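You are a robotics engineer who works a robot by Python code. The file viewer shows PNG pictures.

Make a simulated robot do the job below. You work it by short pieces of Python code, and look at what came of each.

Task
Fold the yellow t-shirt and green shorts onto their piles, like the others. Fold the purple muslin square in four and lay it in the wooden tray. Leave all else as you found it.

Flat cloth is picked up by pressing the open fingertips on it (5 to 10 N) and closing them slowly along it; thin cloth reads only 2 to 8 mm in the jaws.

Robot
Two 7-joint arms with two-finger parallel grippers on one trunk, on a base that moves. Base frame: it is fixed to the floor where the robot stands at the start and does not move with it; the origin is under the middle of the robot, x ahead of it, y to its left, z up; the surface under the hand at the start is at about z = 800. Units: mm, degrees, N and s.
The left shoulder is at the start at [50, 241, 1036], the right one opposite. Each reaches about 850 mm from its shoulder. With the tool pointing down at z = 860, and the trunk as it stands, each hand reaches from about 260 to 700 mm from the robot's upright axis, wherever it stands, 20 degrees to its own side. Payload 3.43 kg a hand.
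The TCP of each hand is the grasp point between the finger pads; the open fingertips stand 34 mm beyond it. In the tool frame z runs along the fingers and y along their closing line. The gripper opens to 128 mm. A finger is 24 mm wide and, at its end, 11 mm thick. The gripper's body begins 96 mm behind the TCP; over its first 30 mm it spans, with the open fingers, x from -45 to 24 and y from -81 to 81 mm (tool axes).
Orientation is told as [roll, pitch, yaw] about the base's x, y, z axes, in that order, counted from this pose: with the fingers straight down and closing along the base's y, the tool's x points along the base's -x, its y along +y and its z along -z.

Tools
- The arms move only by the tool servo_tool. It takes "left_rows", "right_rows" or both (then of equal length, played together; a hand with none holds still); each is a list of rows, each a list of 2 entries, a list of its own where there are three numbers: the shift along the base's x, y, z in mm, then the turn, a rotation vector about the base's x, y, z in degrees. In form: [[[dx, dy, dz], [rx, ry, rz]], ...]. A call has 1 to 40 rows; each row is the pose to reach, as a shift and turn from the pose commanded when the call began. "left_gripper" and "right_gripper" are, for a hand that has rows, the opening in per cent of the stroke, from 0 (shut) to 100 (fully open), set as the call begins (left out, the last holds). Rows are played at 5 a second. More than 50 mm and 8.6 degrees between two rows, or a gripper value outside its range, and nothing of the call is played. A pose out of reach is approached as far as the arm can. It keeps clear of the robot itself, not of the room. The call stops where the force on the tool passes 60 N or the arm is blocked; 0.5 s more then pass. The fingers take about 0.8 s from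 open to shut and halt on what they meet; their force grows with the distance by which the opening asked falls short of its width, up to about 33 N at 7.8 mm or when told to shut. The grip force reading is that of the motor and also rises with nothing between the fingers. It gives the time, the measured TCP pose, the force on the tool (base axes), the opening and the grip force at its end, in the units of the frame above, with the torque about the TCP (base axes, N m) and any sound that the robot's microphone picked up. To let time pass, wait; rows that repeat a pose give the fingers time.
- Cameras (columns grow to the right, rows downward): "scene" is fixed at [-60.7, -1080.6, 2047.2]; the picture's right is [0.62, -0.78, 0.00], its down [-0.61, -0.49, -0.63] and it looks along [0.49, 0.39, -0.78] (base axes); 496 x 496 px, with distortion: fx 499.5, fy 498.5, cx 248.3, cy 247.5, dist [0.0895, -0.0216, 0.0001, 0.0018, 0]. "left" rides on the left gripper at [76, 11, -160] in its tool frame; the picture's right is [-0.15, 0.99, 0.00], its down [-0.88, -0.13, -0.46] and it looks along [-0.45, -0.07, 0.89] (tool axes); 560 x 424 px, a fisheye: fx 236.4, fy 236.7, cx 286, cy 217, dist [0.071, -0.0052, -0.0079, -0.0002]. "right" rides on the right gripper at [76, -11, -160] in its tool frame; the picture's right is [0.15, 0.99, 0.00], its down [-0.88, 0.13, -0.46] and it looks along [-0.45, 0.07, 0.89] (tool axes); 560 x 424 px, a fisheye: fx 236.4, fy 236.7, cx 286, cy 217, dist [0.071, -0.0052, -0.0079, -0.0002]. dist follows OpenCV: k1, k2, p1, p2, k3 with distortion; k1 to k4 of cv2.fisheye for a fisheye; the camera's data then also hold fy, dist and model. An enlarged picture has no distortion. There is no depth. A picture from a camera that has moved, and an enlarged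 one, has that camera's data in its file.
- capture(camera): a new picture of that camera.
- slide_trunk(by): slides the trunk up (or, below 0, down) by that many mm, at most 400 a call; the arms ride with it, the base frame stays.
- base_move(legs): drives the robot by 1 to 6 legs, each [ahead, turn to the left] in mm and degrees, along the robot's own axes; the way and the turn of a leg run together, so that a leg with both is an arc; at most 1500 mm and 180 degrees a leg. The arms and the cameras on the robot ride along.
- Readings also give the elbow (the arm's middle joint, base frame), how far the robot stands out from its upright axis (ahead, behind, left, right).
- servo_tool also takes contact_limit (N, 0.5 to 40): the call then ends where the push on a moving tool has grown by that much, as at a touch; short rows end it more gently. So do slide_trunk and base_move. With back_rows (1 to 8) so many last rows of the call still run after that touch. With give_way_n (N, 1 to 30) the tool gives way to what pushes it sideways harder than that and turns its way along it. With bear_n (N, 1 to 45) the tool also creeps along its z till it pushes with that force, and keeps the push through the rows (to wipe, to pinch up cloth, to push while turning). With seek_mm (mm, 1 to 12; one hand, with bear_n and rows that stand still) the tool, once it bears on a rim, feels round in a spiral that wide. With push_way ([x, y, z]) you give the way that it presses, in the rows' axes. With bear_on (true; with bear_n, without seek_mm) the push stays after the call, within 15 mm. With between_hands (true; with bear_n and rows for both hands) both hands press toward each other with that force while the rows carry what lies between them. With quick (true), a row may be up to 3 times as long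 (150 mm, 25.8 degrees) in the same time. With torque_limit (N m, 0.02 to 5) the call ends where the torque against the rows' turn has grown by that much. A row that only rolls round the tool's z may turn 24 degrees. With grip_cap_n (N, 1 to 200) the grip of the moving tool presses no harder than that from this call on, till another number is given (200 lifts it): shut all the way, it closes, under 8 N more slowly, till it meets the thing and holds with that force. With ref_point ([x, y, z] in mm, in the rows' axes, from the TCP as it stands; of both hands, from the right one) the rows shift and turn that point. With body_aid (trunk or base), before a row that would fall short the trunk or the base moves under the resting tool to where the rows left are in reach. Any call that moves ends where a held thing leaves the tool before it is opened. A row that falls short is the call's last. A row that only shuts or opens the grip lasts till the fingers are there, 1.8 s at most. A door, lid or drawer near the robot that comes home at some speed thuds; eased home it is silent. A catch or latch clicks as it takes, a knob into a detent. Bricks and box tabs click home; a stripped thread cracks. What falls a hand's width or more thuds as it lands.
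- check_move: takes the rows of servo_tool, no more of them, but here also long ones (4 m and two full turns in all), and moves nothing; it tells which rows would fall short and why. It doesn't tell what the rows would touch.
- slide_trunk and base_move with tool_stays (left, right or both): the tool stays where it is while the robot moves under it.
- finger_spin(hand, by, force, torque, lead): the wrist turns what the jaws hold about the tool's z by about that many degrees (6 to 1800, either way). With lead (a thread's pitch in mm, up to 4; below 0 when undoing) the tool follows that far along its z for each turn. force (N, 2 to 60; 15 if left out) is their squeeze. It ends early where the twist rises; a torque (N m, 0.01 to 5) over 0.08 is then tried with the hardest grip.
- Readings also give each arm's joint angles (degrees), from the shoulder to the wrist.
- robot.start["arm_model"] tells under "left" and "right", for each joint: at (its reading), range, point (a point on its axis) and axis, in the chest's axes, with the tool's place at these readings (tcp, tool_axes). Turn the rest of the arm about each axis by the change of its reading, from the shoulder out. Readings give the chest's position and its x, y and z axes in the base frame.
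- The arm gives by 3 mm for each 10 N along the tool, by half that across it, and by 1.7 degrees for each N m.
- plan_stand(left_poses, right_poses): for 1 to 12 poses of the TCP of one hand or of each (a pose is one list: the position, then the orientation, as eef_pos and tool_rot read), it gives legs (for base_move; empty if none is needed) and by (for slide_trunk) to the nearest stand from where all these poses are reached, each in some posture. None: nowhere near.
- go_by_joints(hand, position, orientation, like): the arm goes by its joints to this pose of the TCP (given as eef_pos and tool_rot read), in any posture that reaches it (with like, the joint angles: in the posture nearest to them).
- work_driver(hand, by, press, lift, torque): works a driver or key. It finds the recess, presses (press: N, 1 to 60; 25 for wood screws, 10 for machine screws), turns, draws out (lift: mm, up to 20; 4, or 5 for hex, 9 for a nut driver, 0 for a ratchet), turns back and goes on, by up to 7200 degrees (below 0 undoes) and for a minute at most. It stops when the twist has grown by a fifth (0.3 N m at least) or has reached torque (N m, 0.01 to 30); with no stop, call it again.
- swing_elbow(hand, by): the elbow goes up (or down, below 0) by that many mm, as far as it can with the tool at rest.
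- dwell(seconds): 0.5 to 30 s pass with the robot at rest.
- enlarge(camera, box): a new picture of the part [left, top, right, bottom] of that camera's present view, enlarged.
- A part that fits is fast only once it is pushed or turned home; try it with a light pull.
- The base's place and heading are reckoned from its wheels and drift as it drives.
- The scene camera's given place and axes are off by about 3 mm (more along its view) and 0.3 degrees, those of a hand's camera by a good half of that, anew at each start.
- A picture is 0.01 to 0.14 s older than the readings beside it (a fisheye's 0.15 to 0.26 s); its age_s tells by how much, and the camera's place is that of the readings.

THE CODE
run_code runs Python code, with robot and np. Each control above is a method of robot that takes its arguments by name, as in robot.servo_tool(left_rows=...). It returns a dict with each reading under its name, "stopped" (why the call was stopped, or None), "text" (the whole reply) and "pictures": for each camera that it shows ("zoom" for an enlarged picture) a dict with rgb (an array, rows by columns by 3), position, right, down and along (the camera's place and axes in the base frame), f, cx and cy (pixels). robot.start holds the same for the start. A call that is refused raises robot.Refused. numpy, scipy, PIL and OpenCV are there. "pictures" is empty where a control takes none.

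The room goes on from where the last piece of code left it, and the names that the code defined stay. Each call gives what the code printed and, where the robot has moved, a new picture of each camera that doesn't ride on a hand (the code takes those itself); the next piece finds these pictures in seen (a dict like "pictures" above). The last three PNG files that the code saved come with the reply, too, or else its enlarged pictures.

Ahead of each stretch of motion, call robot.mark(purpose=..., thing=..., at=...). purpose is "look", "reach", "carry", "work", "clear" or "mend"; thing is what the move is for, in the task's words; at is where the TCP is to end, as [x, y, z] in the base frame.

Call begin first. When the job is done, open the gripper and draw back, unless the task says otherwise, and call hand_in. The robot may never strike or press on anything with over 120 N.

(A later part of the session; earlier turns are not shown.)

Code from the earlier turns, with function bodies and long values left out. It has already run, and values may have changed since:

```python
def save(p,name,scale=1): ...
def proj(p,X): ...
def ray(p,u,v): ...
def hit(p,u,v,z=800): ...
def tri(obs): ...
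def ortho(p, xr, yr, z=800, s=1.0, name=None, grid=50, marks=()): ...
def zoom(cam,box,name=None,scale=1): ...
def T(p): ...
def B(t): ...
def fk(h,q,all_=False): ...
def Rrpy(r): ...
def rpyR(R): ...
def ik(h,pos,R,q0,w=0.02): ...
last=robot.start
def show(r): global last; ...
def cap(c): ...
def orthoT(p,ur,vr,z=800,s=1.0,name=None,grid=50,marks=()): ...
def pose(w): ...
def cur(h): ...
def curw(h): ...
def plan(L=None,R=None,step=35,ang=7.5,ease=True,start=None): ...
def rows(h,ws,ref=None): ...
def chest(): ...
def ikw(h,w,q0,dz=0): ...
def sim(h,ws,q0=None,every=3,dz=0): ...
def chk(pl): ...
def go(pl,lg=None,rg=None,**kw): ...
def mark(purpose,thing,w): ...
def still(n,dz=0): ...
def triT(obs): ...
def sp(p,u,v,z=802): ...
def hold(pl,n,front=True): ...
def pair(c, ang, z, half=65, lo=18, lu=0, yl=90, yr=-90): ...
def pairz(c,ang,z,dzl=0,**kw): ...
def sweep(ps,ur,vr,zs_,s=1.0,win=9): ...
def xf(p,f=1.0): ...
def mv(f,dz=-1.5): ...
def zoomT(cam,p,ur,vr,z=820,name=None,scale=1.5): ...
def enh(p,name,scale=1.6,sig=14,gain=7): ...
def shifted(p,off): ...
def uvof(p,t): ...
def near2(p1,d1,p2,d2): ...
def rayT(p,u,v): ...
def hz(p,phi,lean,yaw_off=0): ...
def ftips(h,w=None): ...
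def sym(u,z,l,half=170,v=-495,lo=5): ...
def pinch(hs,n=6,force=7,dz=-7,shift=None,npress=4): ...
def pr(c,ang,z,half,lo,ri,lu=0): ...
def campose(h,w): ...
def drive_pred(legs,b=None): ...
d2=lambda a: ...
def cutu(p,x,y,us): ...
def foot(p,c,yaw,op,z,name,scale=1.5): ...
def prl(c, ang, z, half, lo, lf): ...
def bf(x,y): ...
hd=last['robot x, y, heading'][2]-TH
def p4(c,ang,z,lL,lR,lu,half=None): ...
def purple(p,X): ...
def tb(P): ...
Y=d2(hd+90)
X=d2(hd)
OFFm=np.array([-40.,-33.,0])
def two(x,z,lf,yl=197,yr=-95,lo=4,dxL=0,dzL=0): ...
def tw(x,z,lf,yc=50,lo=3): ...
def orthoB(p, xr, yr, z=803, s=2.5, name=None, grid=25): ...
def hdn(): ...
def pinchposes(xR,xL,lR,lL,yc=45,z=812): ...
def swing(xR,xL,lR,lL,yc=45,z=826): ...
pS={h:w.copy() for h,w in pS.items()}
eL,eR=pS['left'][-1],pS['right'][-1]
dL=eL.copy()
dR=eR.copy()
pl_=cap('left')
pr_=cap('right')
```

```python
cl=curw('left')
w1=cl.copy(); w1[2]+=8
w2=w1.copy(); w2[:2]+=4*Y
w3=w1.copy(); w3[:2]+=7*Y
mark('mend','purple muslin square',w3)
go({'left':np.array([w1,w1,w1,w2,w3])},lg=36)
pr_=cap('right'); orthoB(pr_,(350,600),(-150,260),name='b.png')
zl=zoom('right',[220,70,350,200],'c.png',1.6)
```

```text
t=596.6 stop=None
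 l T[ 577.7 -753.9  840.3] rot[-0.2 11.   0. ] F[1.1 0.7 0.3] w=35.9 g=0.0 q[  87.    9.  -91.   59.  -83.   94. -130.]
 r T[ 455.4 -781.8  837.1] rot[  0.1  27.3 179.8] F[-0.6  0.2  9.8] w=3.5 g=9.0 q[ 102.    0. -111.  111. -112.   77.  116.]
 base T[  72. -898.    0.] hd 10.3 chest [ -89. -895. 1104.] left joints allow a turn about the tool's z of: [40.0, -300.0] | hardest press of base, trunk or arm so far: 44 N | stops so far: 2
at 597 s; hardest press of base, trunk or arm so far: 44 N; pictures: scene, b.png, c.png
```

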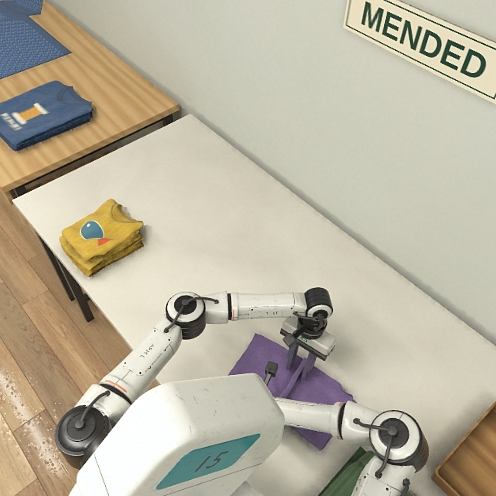

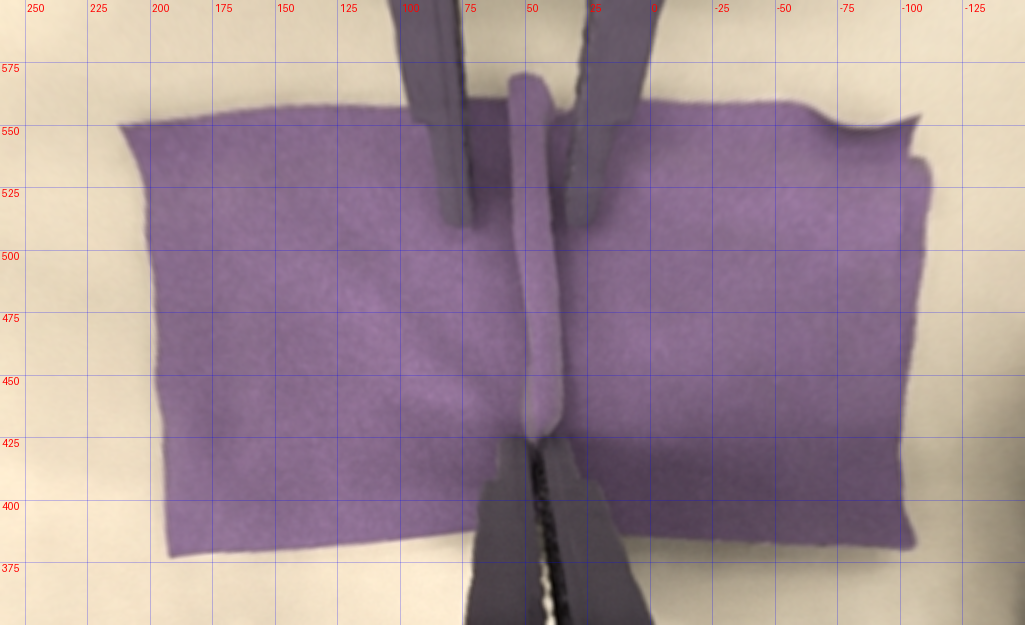

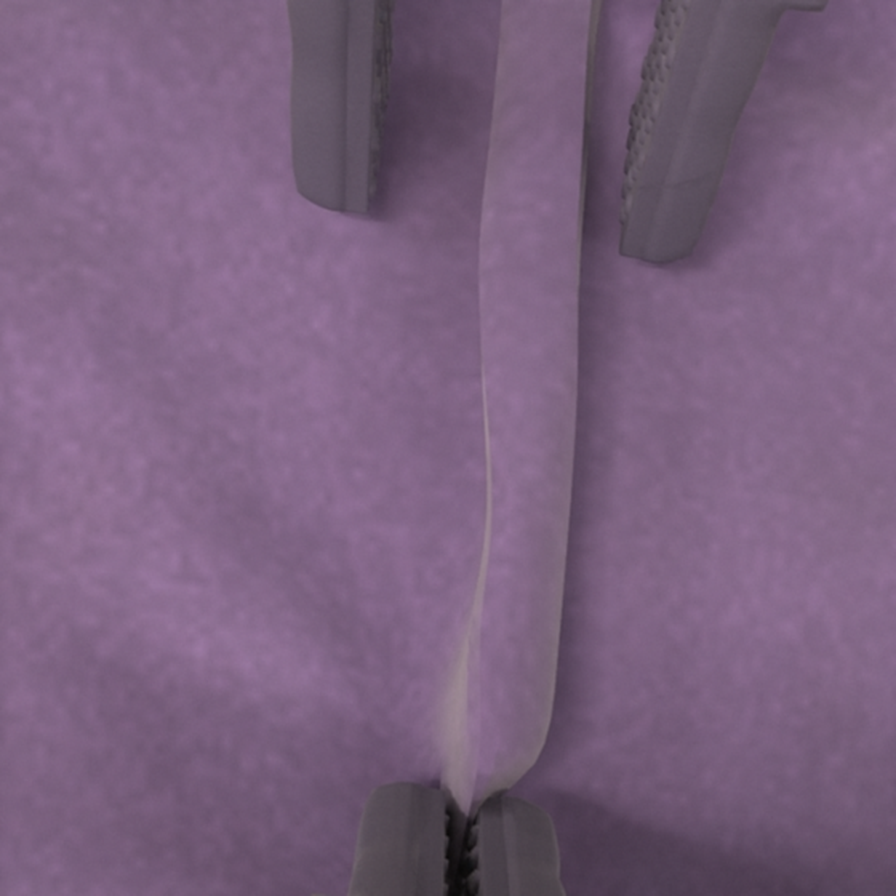

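```python
mark('mend','purple muslin square',curw('left'))
r=robot.servo_tool(left_rows=[[[0,0,-5],[0,0,0]]]*4,bear_n=8); show(r)
r=robot.servo_tool(left_rows=still(6),right_rows=still(6),left_gripper=0,right_gripper=0,bear_n=8,grip_cap_n=33); show(r)
pl_=cap('left'); pr_=cap('right'); orthoB(pr_,(350,600),(-150,260),name='b.png')
zl=zoom('right',[220,70,350,200],'c.png',1.6)
```

```text
t=597.6 stop=None
 l T[ 577.2 -754.   836.7] rot[-0.2 10.7  0.1] F[ 3.3 -0.2  9.1] w=35.5 g=0.0 q[  86.    9.  -91.   59.  -84.   94. -130.]
 r T[ 455.3 -781.8  837.1] rot[  0.   27.4 179.7] F[0.2 0.2 9.4] w=3.5 g=9.4 q[ 102.    0. -111.  111. -112.   77.  116.]
 base T[  72. -898.    0.] hd 10.3 chest [ -90. -895. 1104.] left joints allow a turn about the tool's z of: [40.0, -300.0] | hardest press of base, trunk or arm so far: 44 N | stops so far: 2
t=600.4 stop=None
 l T[ 577.3 -754.9  836.7] rot[ 0.1 10.8  0.4] F[2.1 0.7 8.2] w=9.0 g=32.9 q[  87.    9.  -91.   59.  -84.   94. -129.]
 r T[ 455.3 -781.8  837.1] rot[  0.1  27.4 179.7] F[0.  0.1 9.2] w=3.5 g=9.6 q[ 102.    0. -111.  111. -112.   77.  116.]
 base T[  72. -898.    0.] hd 10.3 chest [ -90. -895. 1104.] left joints allow a turn about the tool's z of: [40.0, -300.0] | right joints allow a turn about the tool's z of: [80.0, -290.0] | hardest press of base, trunk or arm so far: 44 N | stops so far: 2
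at 600 s; hardest press of base, trunk or arm so far: 44 N; pictures: scene, b.png, c.png
```

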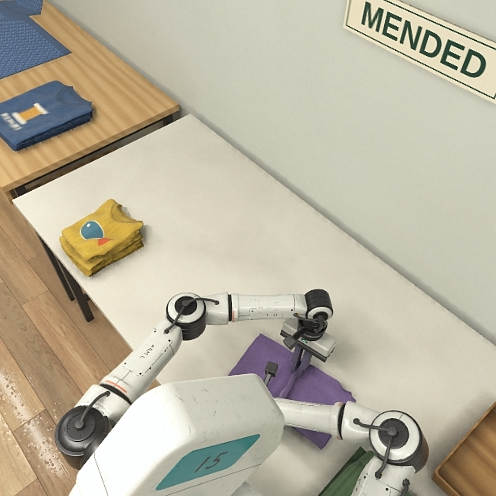

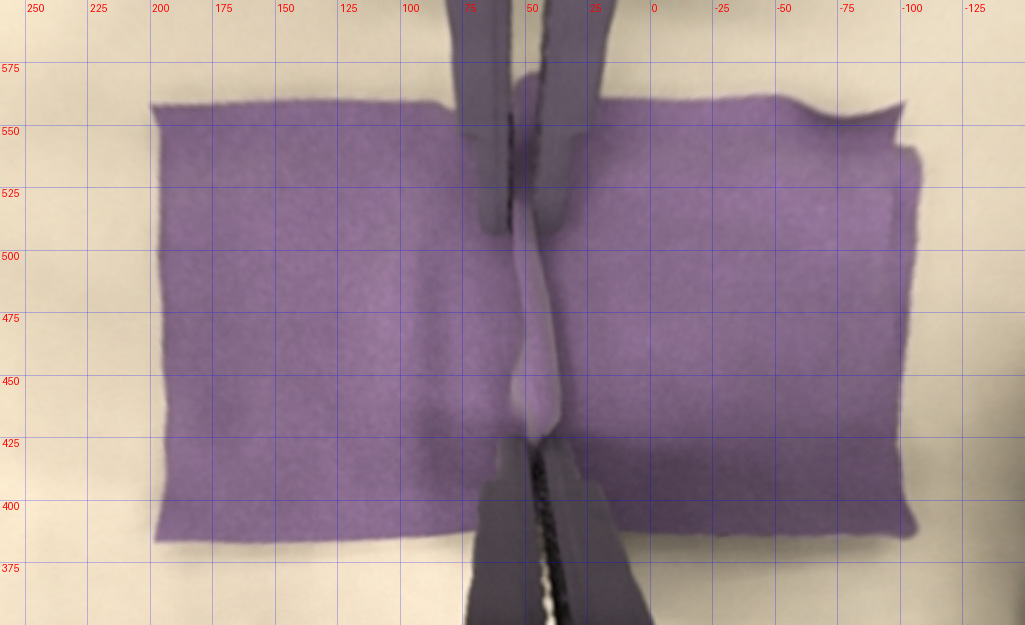

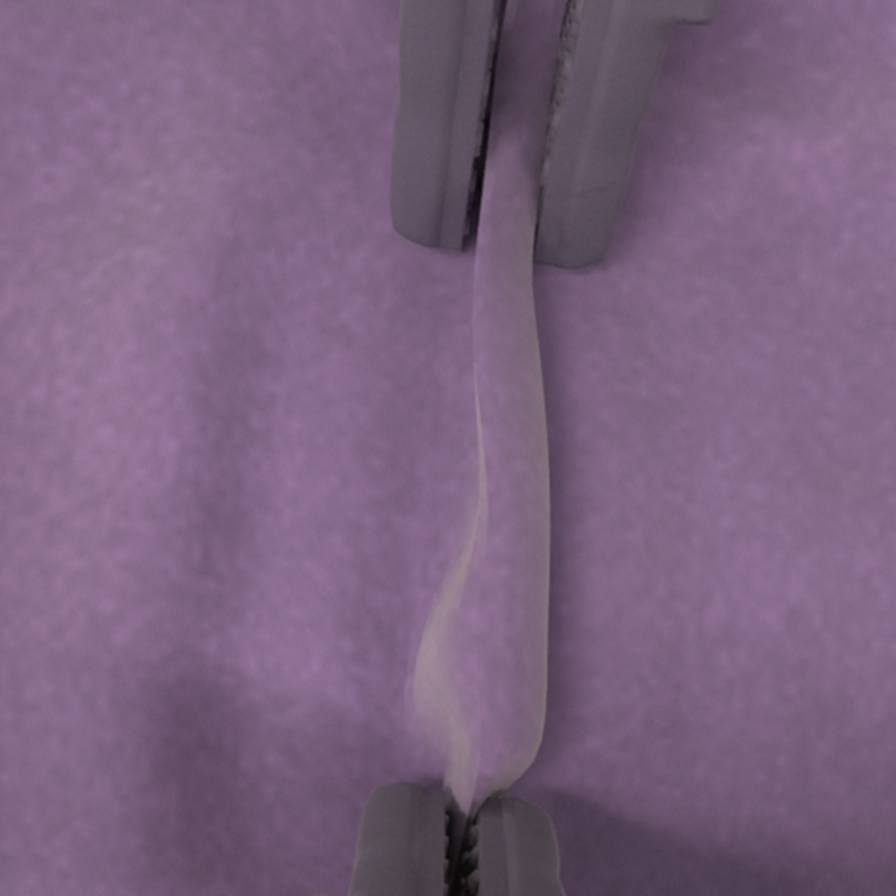

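```python
zl=zoom('left',[235,150,335,250],'a.png',1.8)
zr=zoom('right',[262,52,332,122],'b.png',1.8)
ps=cap('scene'); c=np.array(proj(shifted(ps,OFFm),B([*curw('left')[:2],815]))); print(c)
zs=zoom('scene',[int(c[0]-40),int(c[1]-40),int(c[0]+40),int(c[1]+40)],'c.png',1.8)
```

```text
[297.68388321 368.84419168]
at 600 s; hardest press of base, trunk or arm so far: 44 N; pictures: a.png, b.png, c.png
```

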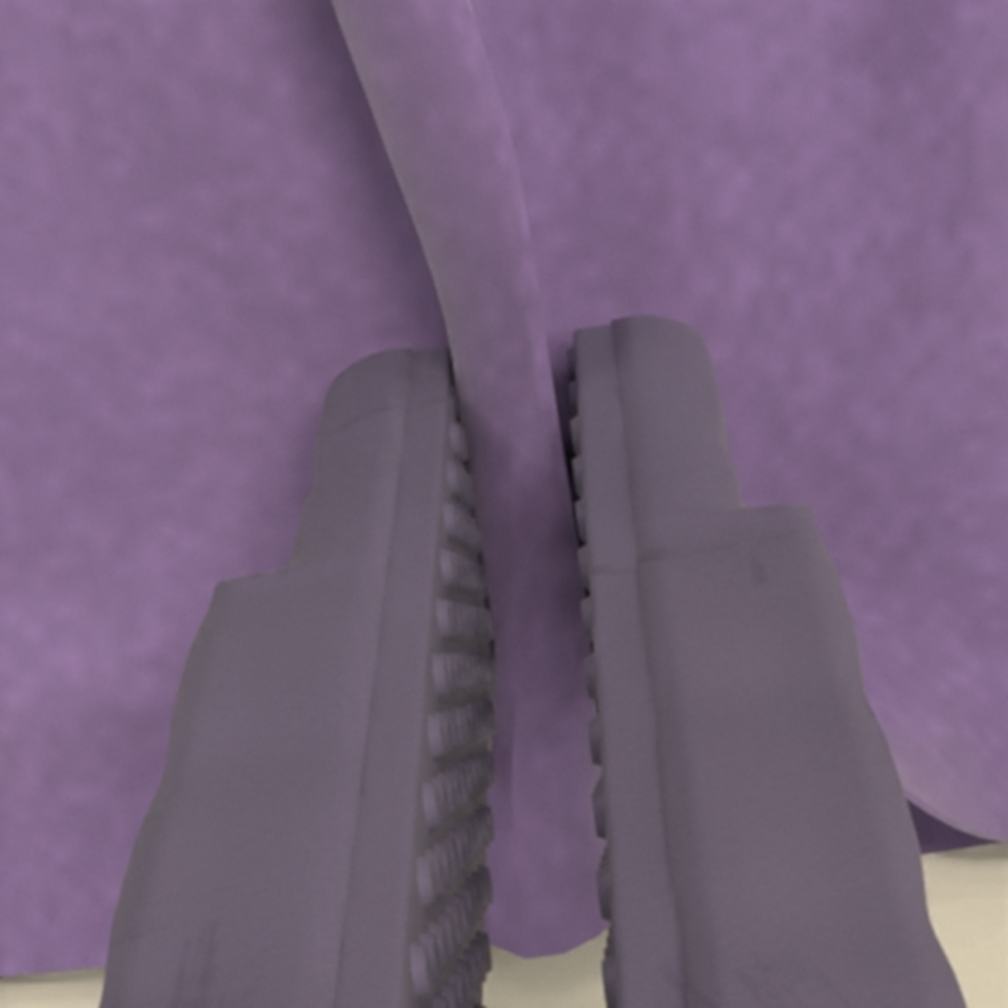

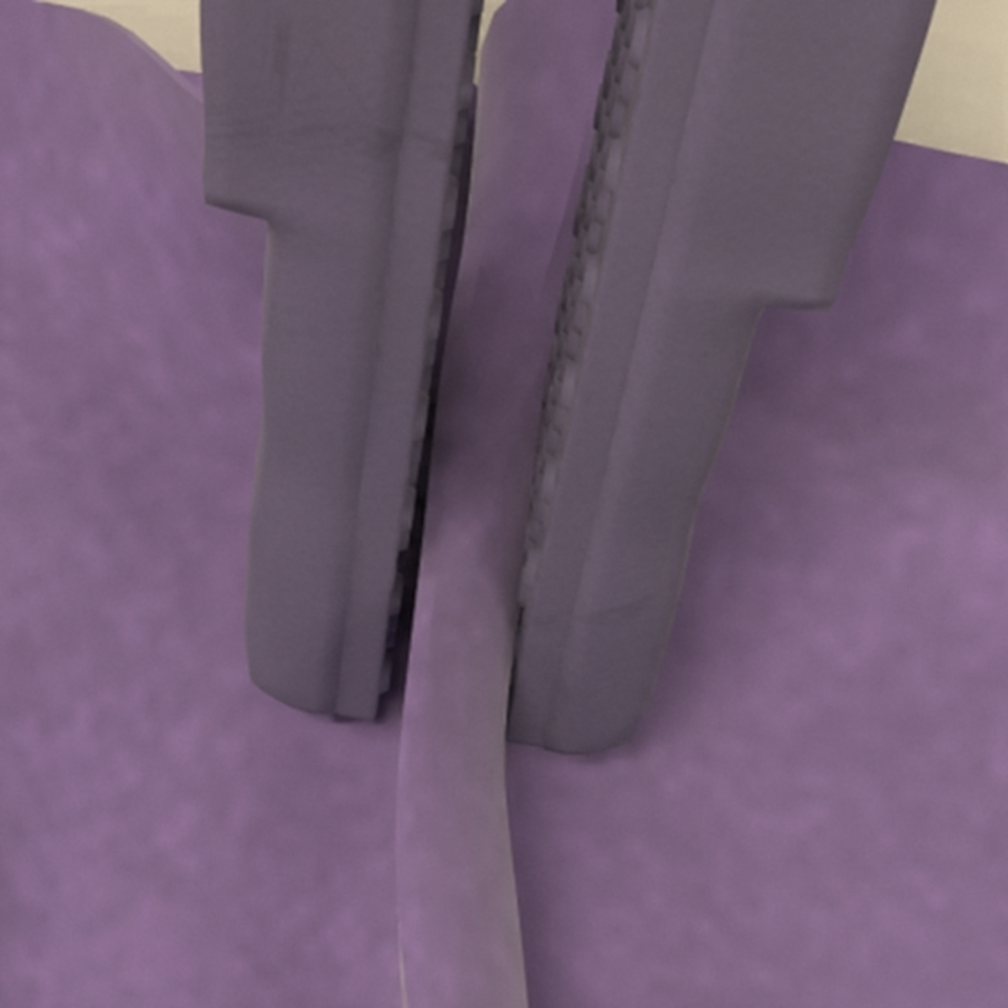

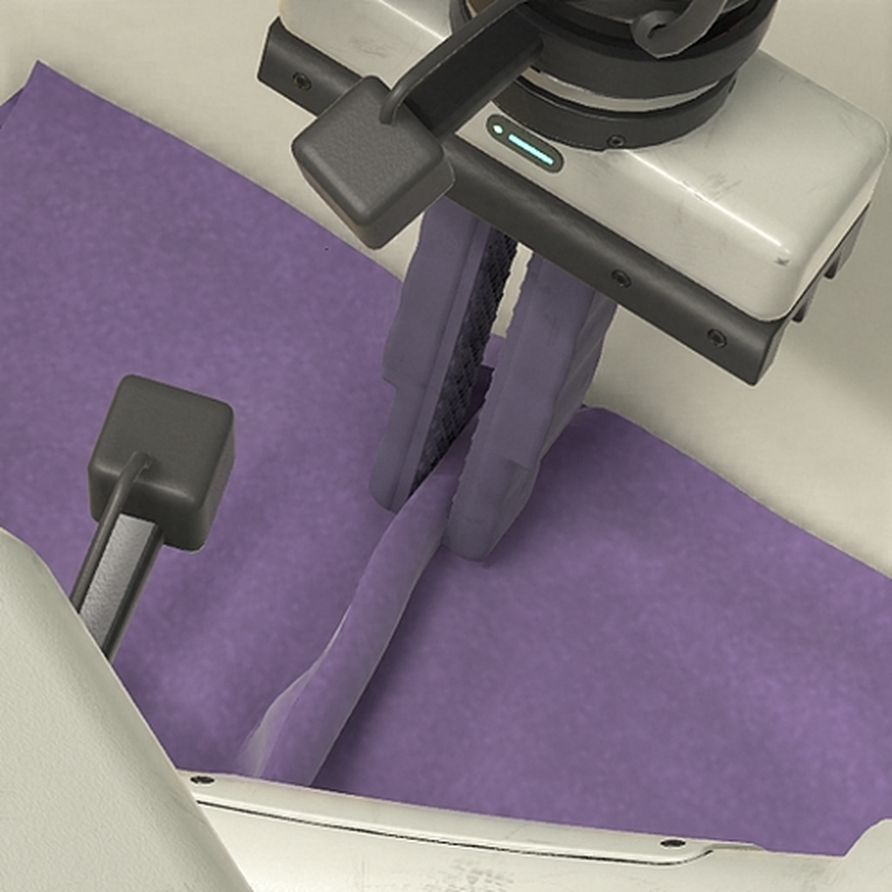

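```python
mark('mend','purple muslin square',curw('left'))
r=robot.servo_tool(left_rows=still(5),right_rows=still(5),left_gripper=68/1.28,right_gripper=61/1.28,bear_n=7); show(r)
pl_=cap('left'); pr_=cap('right')
orthoB(pl_,(350,600),(-150,260),name='a.png'); orthoB(pr_,(350,600),(-150,260),name='b.png')
print(tb(curw('left')),tb(curw('right')))
```

```text
t=602.4 stop=None
 l T[ 577.8 -753.4  836.7] rot[ 0.  11.   0.4] F[1.3 1.8 6.8] w=67.9 g=0.0 q[  86.    9.  -91.   58.  -84.   94. -130.]
 r T[ 454.8 -782.6  837.1] rot[  0.   27.5 179.8] F[-1.3  0.7  8.3] w=61.2 g=0.2 q[ 102.    0. -111.  111. -112.   77.  116.]
 base T[  72. -898.    0.] hd 10.3 chest [ -89. -895. 1104.] left joints allow a turn about the tool's z of: [40.0, -300.0] | right joints allow a turn about the tool's z of: [80.0, -290.0] | hardest press of base, trunk or arm so far: 44 N | stops so far: 2
[517.  52. 803.] [413.  45. 807.]
at 602 s; hardest press of base, trunk or arm so far: 44 N; pictures: scene, a.png, b.png
```

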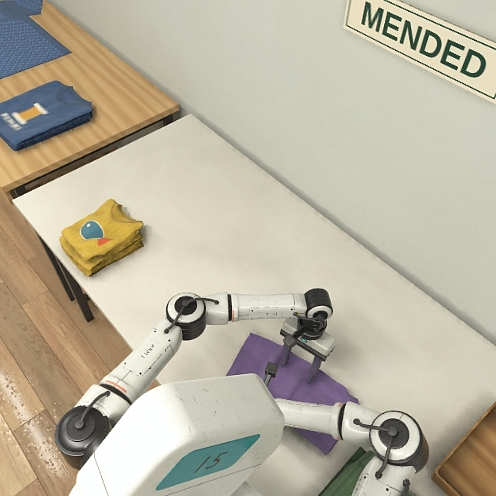

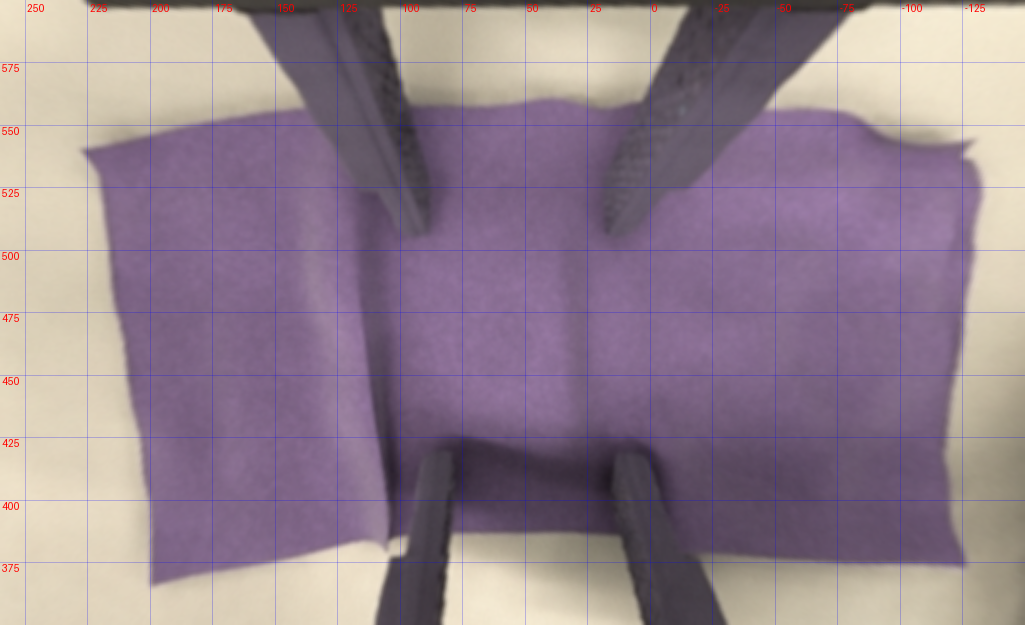

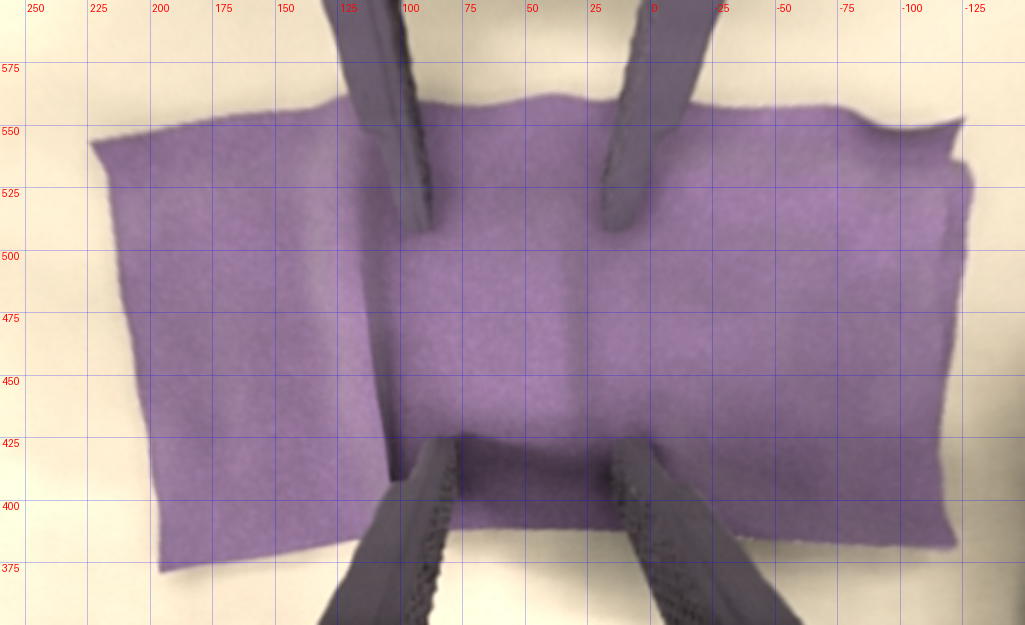

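```python
cr=curw('right')
w1=cr.copy(); w1[2]+=9; w1[:2]-=1*X
w2=w1.copy(); w2[:2]+=5.5*Y
mark('mend','purple muslin square',w2)
go({'right':np.array([w1,w1])})
go({'right':np.array([w2,w2])},rg=70)
r=robot.servo_tool(right_rows=[[[0,0,-7],[0,0,0]]]*4,bear_n=8); show(r)
mark('work','purple muslin square',curw('left'))
r=robot.servo_tool(left_rows=still(8),right_rows=still(8),left_gripper=0,right_gripper=0,bear_n=8,grip_cap_n=33); show(r)
pl_=cap('left'); pr_=cap('right'); orthoB(pr_,(350,600),(-150,260),name='b.png')
zl=zoom('right',[220,70,350,200],'c.png',1.6)
print(tb(curw('left')),tb(curw('right')))
```

```text
t=603.1 stop=None
 l T[ 577.9 -753.4  836.7] rot[ 0.  11.   0.4] F[0.9 1.6 6.8] w=67.9 g=0.1 q[  87.    9.  -91.   58.  -84.   94. -130.]
 r T[ 453.7 -783.   842.8] rot[  0.4  27.2 179.9] F[-0.3  2.1  1.3] w=61.2 g=0.0 q[ 103.    0. -110.  112. -111.   78.  116.]
 base T[  72. -898.    0.] hd 10.3 chest [ -89. -895. 1104.] right joints allow a turn about the tool's z of: [80.0, -290.0] | hardest press of base, trunk or arm so far: 44 N | stops so far: 2
t=603.8 stop=None
 l T[ 577.9 -753.4  836.7] rot[ 0.  11.   0.4] F[0.7 1.9 7.1] w=67.9 g=0.0 q[  86.    9.  -91.   58.  -84.   94. -130.]
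 r T[ 453.2 -777.7  846.3] rot[ -0.4  27.4 179.6] F[0.4 0.3 0.8] w=70.6 g=0.0 q[ 103.   -0. -109.  111. -111.   78.  116.]
 base T[  72. -898.    0.] hd 10.3 chest [ -89. -895. 1104.] right joints allow a turn about the tool's z of: [80.0, -290.0] | hardest press of base, trunk or arm so far: 44 N | stops so far: 2
t=605.5 stop=None
 l T[ 577.8 -753.4  836.7] rot[ 0.  11.   0.4] F[1.  1.7 7. ] w=67.9 g=0.0 q[  86.    9.  -91.   58.  -84.   94. -130.]
 r T[ 455.4 -775.7  837.1] rot[ -0.1  27.6 179.9] F[-0.7 -0.9  7.3] w=69.4 g=0.0 q[ 102.   -1. -110.  110. -112.   77.  116.]
 base T[  72. -898.    0.] hd 10.3 chest [ -89. -895. 1104.] right joints allow a turn about the tool's z of: [90.0, -290.0] | hardest press of base, trunk or arm so far: 44 N | stops so far: 2
t=612.1 stop=None
 l T[ 577.5 -754.6  836.7] rot[ 0.  10.9  0.1] F[ 1.3 -1.   8.1] w=2.7 g=7.0 q[  86.    9.  -91.   58.  -84.   94. -130.]
 r T[ 456.  -775.7  837.1] rot[ -0.2  27.6 179.7] F[0.1 1.4 7.6] w=3.9 g=32.8 q[ 102.   -1. -110.  110. -112.   77.  116.]
 base T[  72. -898.    0.] hd 10.3 chest [ -89. -895. 1104.] left joints allow a turn about the tool's z of: [40.0, -300.0] | right joints allow a turn about the tool's z of: [90.0, -290.0] | hardest press of base, trunk or arm so far: 44 N | stops so far: 2
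[517.  51. 803.] [416.  52. 807.]
at 612 s; hardest press of base, trunk or arm so far: 44 N; pictures: scene, b.png, c.png
```

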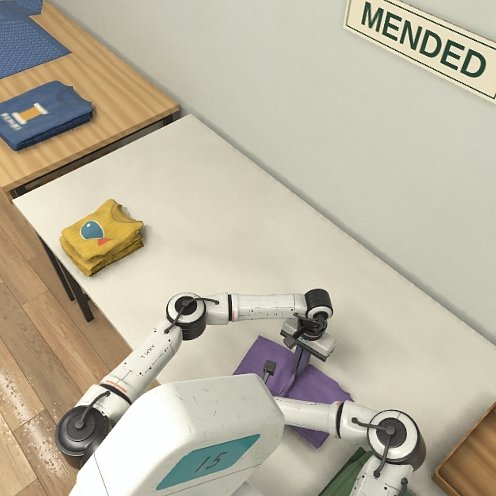

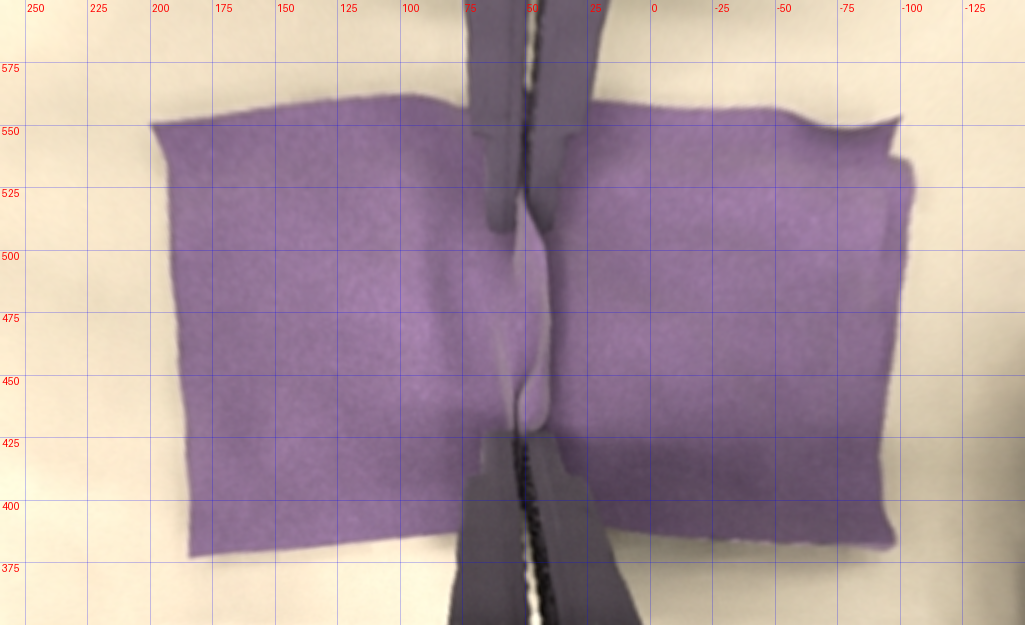

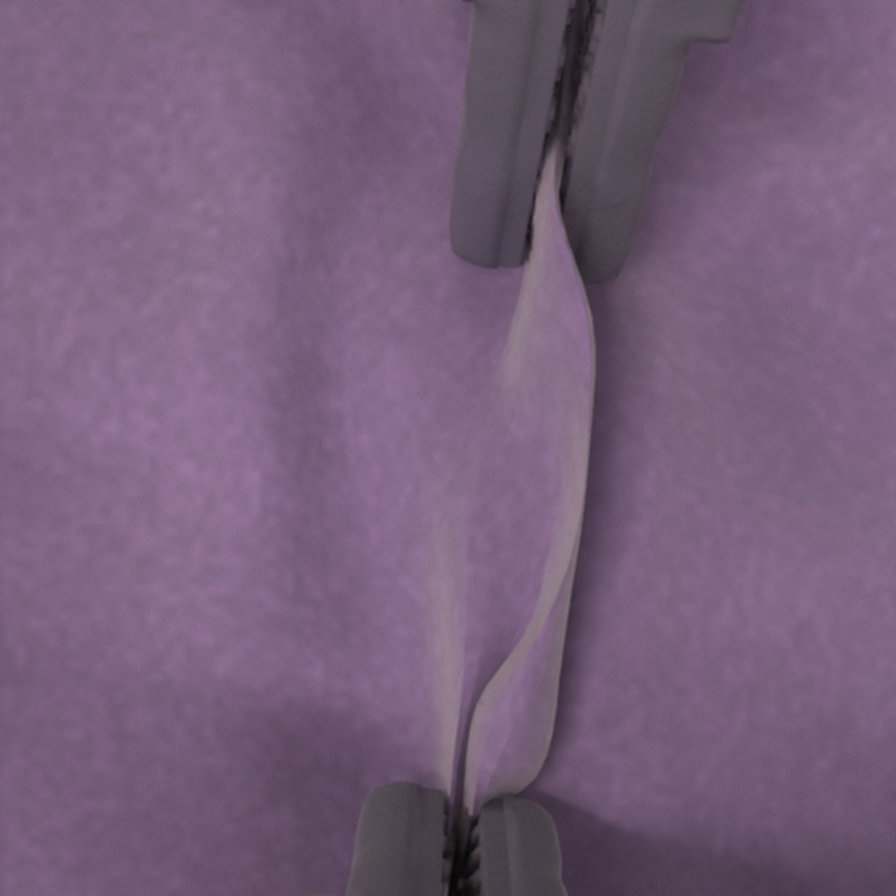

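```python
H4=51
t1=p4(bf(466,50),hd+1,850,11,27,0); t2=p4(bf(468,46),hd+6,905,12,26,0)
t3=p4(bf(468,36),hd+22,970,14,24,0); t4=p4(bf(474,16),hd+55,1022,17,21,8); t5=p4(bf(490,0),hd+90,1040,19,19,22)
pU=plan(L=[t1[0],t2[0],t3[0],t4[0],t5[0]],R=[t1[1],t2[1],t3[1],t4[1],t5[1]],step=22,ang=6)
chk(pU); sim('right',pU['right'],every=3); sim('left',pU['left'],every=3)
```

```text
check 22 every row is in reach
r 0 [ 471 -773  818 -170  -27   -5] q [ 103    0 -109  110 -111   78  115] e0.0 elb [  459 -1053  1167] wr [ 349 -796 1057]
r 3 [ 473 -779  879 -167  -26   -6] q [ 109    5 -102  112 -103   80  107] e0.0 elb [  455 -1079  1200] wr [ 356 -807 1120]
r 6 [ 478 -794  940 -157  -23  -10] q [113  13 -95 114 -94  80  89] e0.0 elb [  451 -1127  1222] wr [ 375 -839 1185]
r 9 [ 488 -817  987 -140  -19  -15] q [114  24 -89 115 -87  80  64] e0.0 elb [  445 -1183  1224] wr [ 402 -885 1233]
r 12 [ 504 -837 1013 -123  -17  -19] q [113  31 -85 114 -84  79  40] e0.0 elb [  438 -1222  1214] wr [ 427 -924 1257]
r 15 [ 523 -849 1028 -107  -17  -21] q [112  35 -83 112 -83  79  18] e0.0 elb [  434 -1239  1207] wr [ 448 -945 1268]
r 18 [ 544 -858 1037  -92  -17  -22] q [111  36 -82 109 -82  79  -2] e0.0 elb [  432 -1248  1201] wr [ 467 -959 1275]
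r 21 [ 563 -861 1040  -80  -18  -23] q [110  37 -82 107 -84  79 -17] e0.0 elb [  433 -1249  1197] wr [ 481 -963 1276]
l 0 [ 571 -756  815   10   11    2] q [  88    9  -91   59  -83   95 -129] e0.0 elb [ 379 -569 1091] wr [ 621 -746 1080]
l 3 [ 572 -755  879   13   11    3] q [  93    8  -88   57  -80  101 -127] e0.0 elb [ 379 -571 1123] wr [ 624 -743 1144]
l 6 [ 572 -753  940   23   12    5] q [  98    8  -85   54  -75  106 -118] e0.0 elb [ 376 -571 1151] wr [ 626 -729 1203]
l 9 [ 566 -752  987   40   11    9] q [ 102   11  -83   55  -71  107 -101] e0.0 elb [ 368 -557 1172] wr [ 616 -708 1249]
l 12 [ 560 -751 1013   57    4   13] q [104  19 -81  68 -70 102 -79] e0.0 elb [ 349 -518 1182] wr [ 577 -690 1276]
l 15 [ 554 -752 1028   73   -5   14] q [106  26 -81  81 -71  94 -57] e0.0 elb [ 329 -486 1189] wr [ 531 -685 1288]
l 18 [ 549 -756 1037   88  -15   15] q [108  32 -81  95 -77  87 -35] e0.0 elb [ 307 -460 1194] wr [ 478 -688 1289]
l 21 [ 545 -760 1040  100  -25   15] q [109  37 -81 107 -84  80 -16] e0.0 elb [ 291 -441 1194] wr [ 432 -694 1276]
at 612 s; hardest press of base, trunk or arm so far: 44 N; pictures: scene
```

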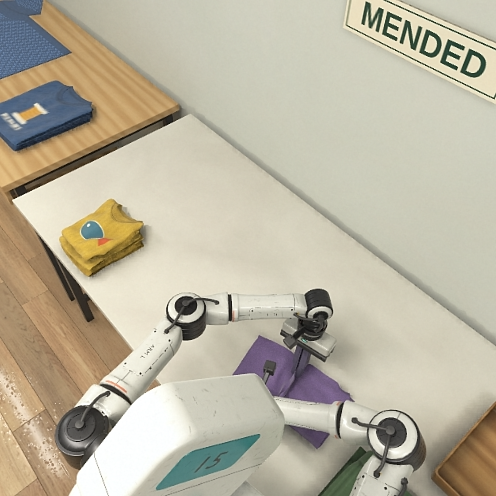

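```python
p1=hold({h:w[:7] for h,w in pU.items()},2)
mark('work','purple muslin square',p1['left'][-1])
go(p1,0,0,grip_cap_n=200)
pl_=cap('left'); pr_=cap('right'); save(pl_,'a.png',1.8); save(pr_,'b.png',1.8)
ps=cap('scene'); z=zoom('scene',[215,300,365,450],'c.png',1.6)
```

```text
t=614.5 stop=None
 l T[ 578.  -749.6  969.2] rot[-0.2 12.7 12.7] F[ 1.2  1.4 -1.4] w=2.7 g=7.2 q[  98.    9.  -85.   55.  -76.  106. -118.]
 r T[ 465.8 -800.3  967.9] rot[  -0.1   24.4 -167.1] F[0.  1.3 1.1] w=3.9 g=32.6 q[113.  13. -96. 114. -94.  80.  89.]
 base T[  72. -898.    0.] hd 10.3 chest [ -88. -895. 1104.] left joints allow a turn about the tool's z of: [50.0, -300.0] | right joints allow a turn about the tool's z of: [80.0, -260.0] | hardest press of base, trunk or arm so far: 44 N | stops so far: 2
at 615 s; hardest press of base, trunk or arm so far: 44 N; pictures: scene, a.png, b.png, c.png
```

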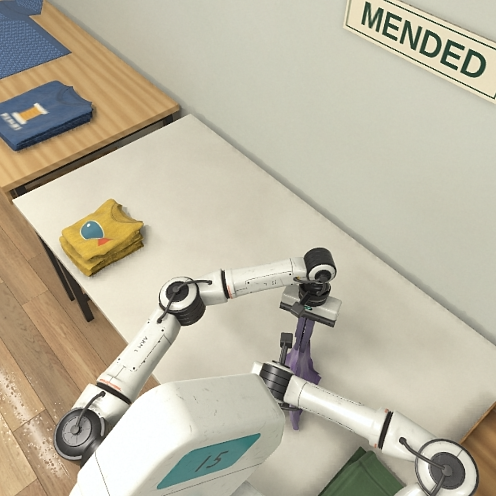

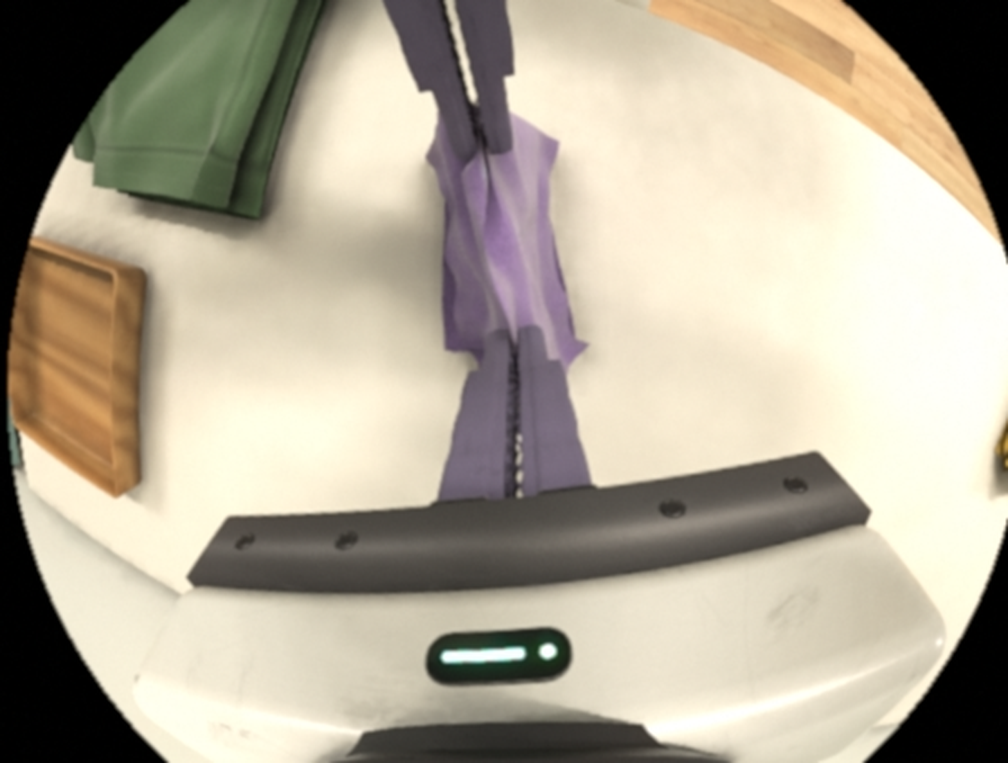

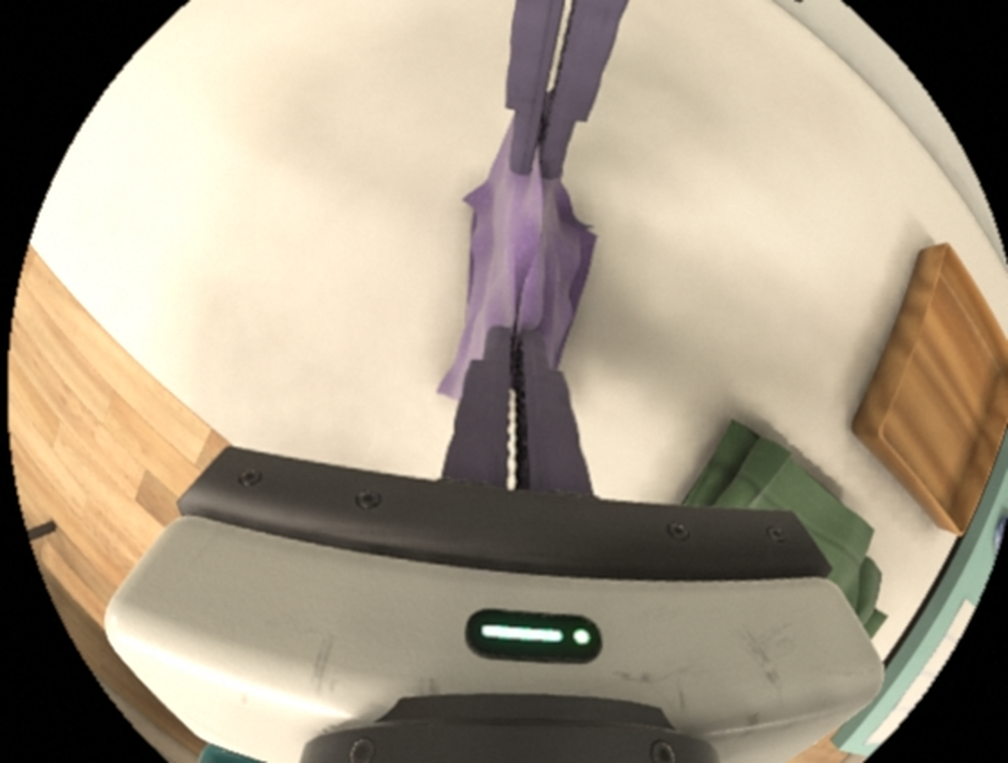

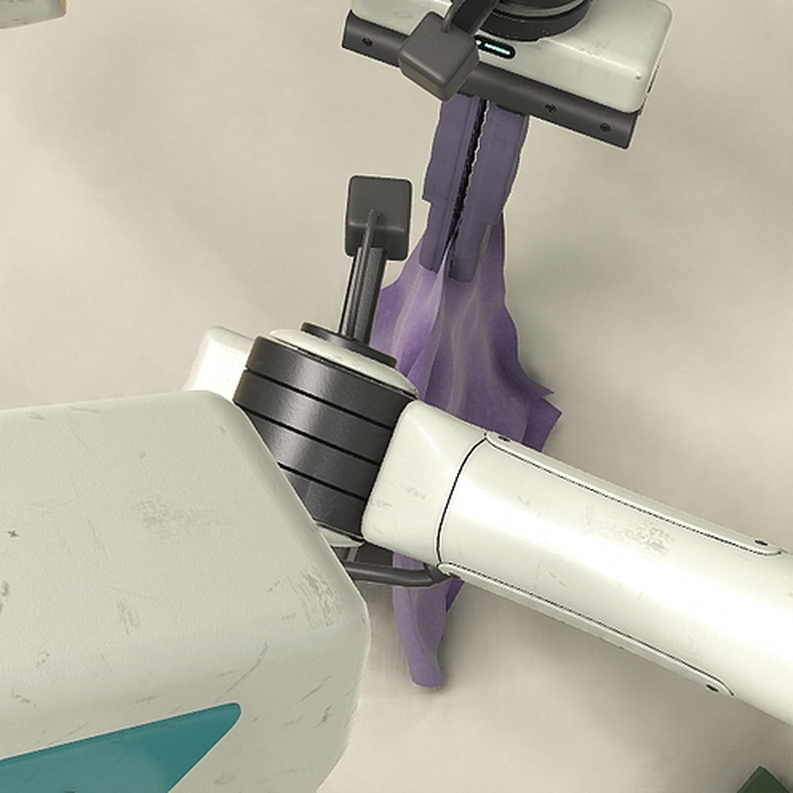

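```python
p2={h:w[7:] for h,w in pU.items()}
mark('carry','purple muslin square',p2['left'][-1])
go(p2)
pl_=cap('left'); pr_=cap('right'); save(pl_,'a.png',1.8); save(pr_,'b.png',1.8)
ps=cap('scene'); z=zoom('scene',[205,280,355,430],'c.png',1.6)
```

```text
t=618.1 stop=None
 l T[ 530.2 -752.2 1069.2] rot[-22.6  18.9  86.2] F[ 1.   0.  -0.8] w=2.7 g=7.7 q[113.  37. -86. 107. -82.  77. -16.]
 r T[ 552.6 -873.8 1069.1] rot[ 23.   18.4 -86. ] F[-0.5  1.4  1.1] w=3.9 g=33.1 q[111.  37. -83. 107. -83.  79. -17.]
 base T[  72. -898.    0.] hd 10.3 chest [ -88. -895. 1104.] left joints allow a turn about the tool's z of: [150.0, -190.0] | right joints allow a turn about the tool's z of: [190.0, -150.0] | hardest press of base, trunk or arm so far: 44 N | stops so far: 2
at 619 s; hardest press of base, trunk or arm so far: 44 N; pictures: scene, a.png, b.png, c.png
```

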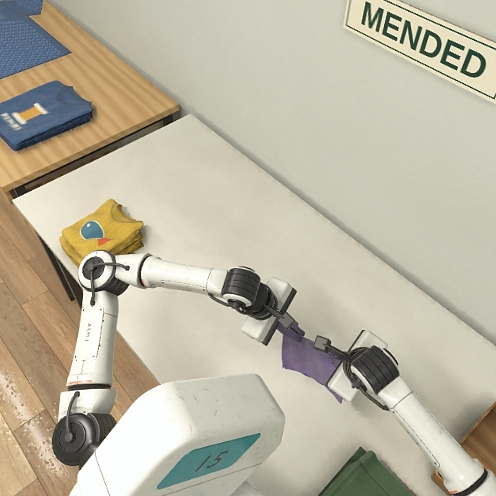

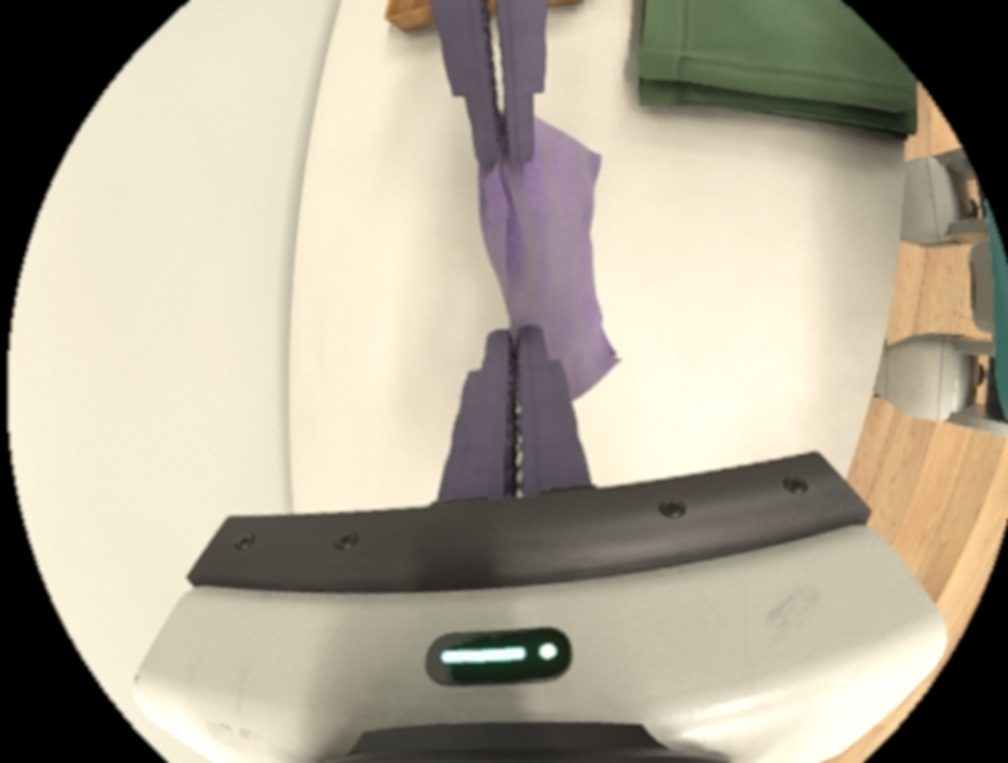

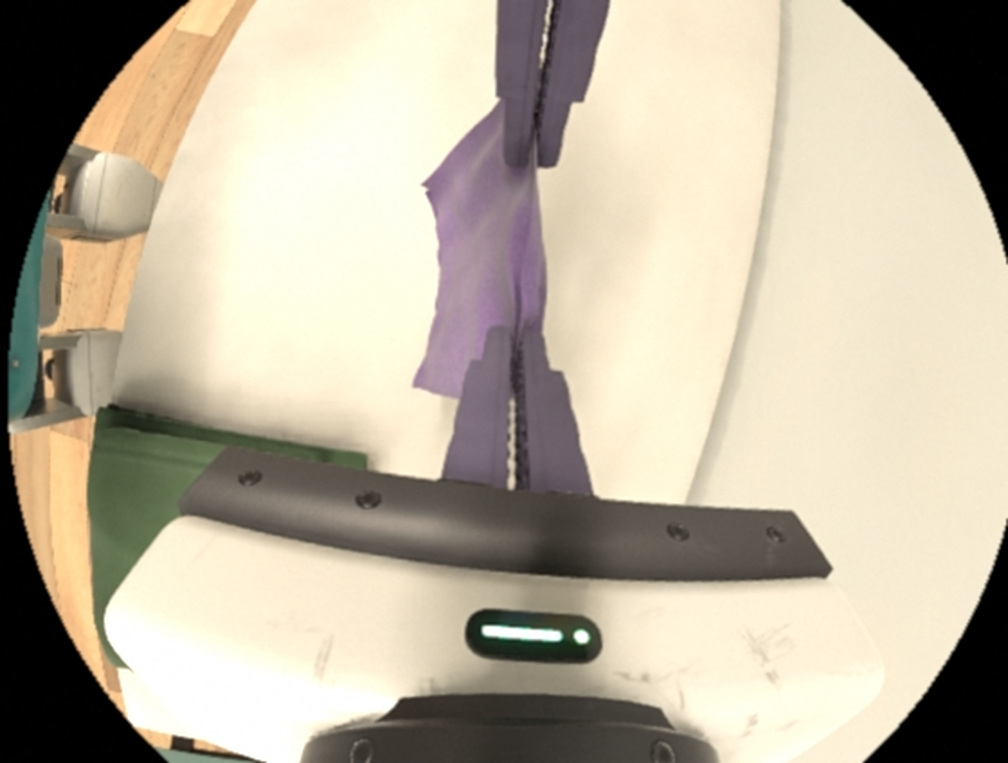

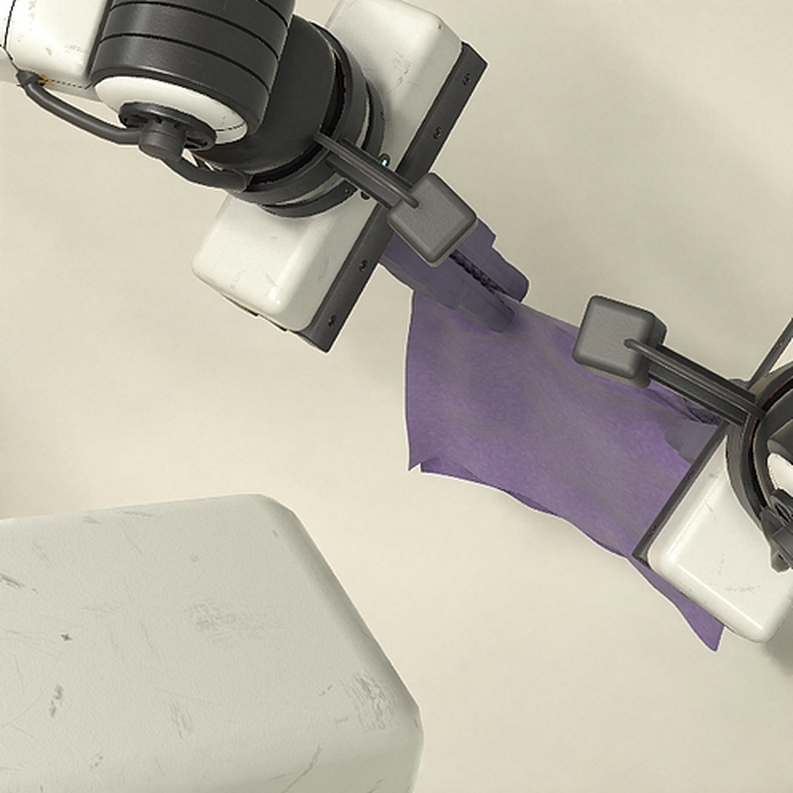

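```python
print([l for l in last['text'].split('\n') if l.startswith('stands') or l.startswith('trunk')])
for legs in ([[-90,72],[-330,0],[50,-84.6],[70,0]], [[-200,50],[-260,0],[230,-62.6],[90,0]], [[-260,60],[-130,0],[200,-72.6],[60,0]]):
    print(legs); print(drive_pred(legs))
save(cap('scene'),'a.png',2)
```

```text
['trunk travel left (down, up): [-275.0, 126.0]', 'stands out: [500.0, 280.0, 470.0, 470.0]']
[[-90, 72], [-330, 0], [50, -84.6], [70, 0]]
[[   14.   -959.     82.3]
 [  -31.  -1286.     82.3]
 [    4.  -1257.     -2.3]
 [   74.  -1260.     -2.3]]
[[-200, 50], [-260, 0], [230, -62.6], [90, 0]]
[[  -86.  -1010.     60.3]
 [ -215.  -1236.     60.3]
 [  -24.  -1130.     -2.3]
 [   66.  -1134.     -2.3]]
[[-260, 60], [-130, 0], [200, -72.6], [60, 0]]
[[ -117.  -1059.     70.3]
 [ -161.  -1181.     70.3]
 [   -6.  -1077.     -2.3]
 [   54.  -1079.     -2.3]]
at 619 s; hardest press of base, trunk or arm so far: 44 N; pictures: a.png
```

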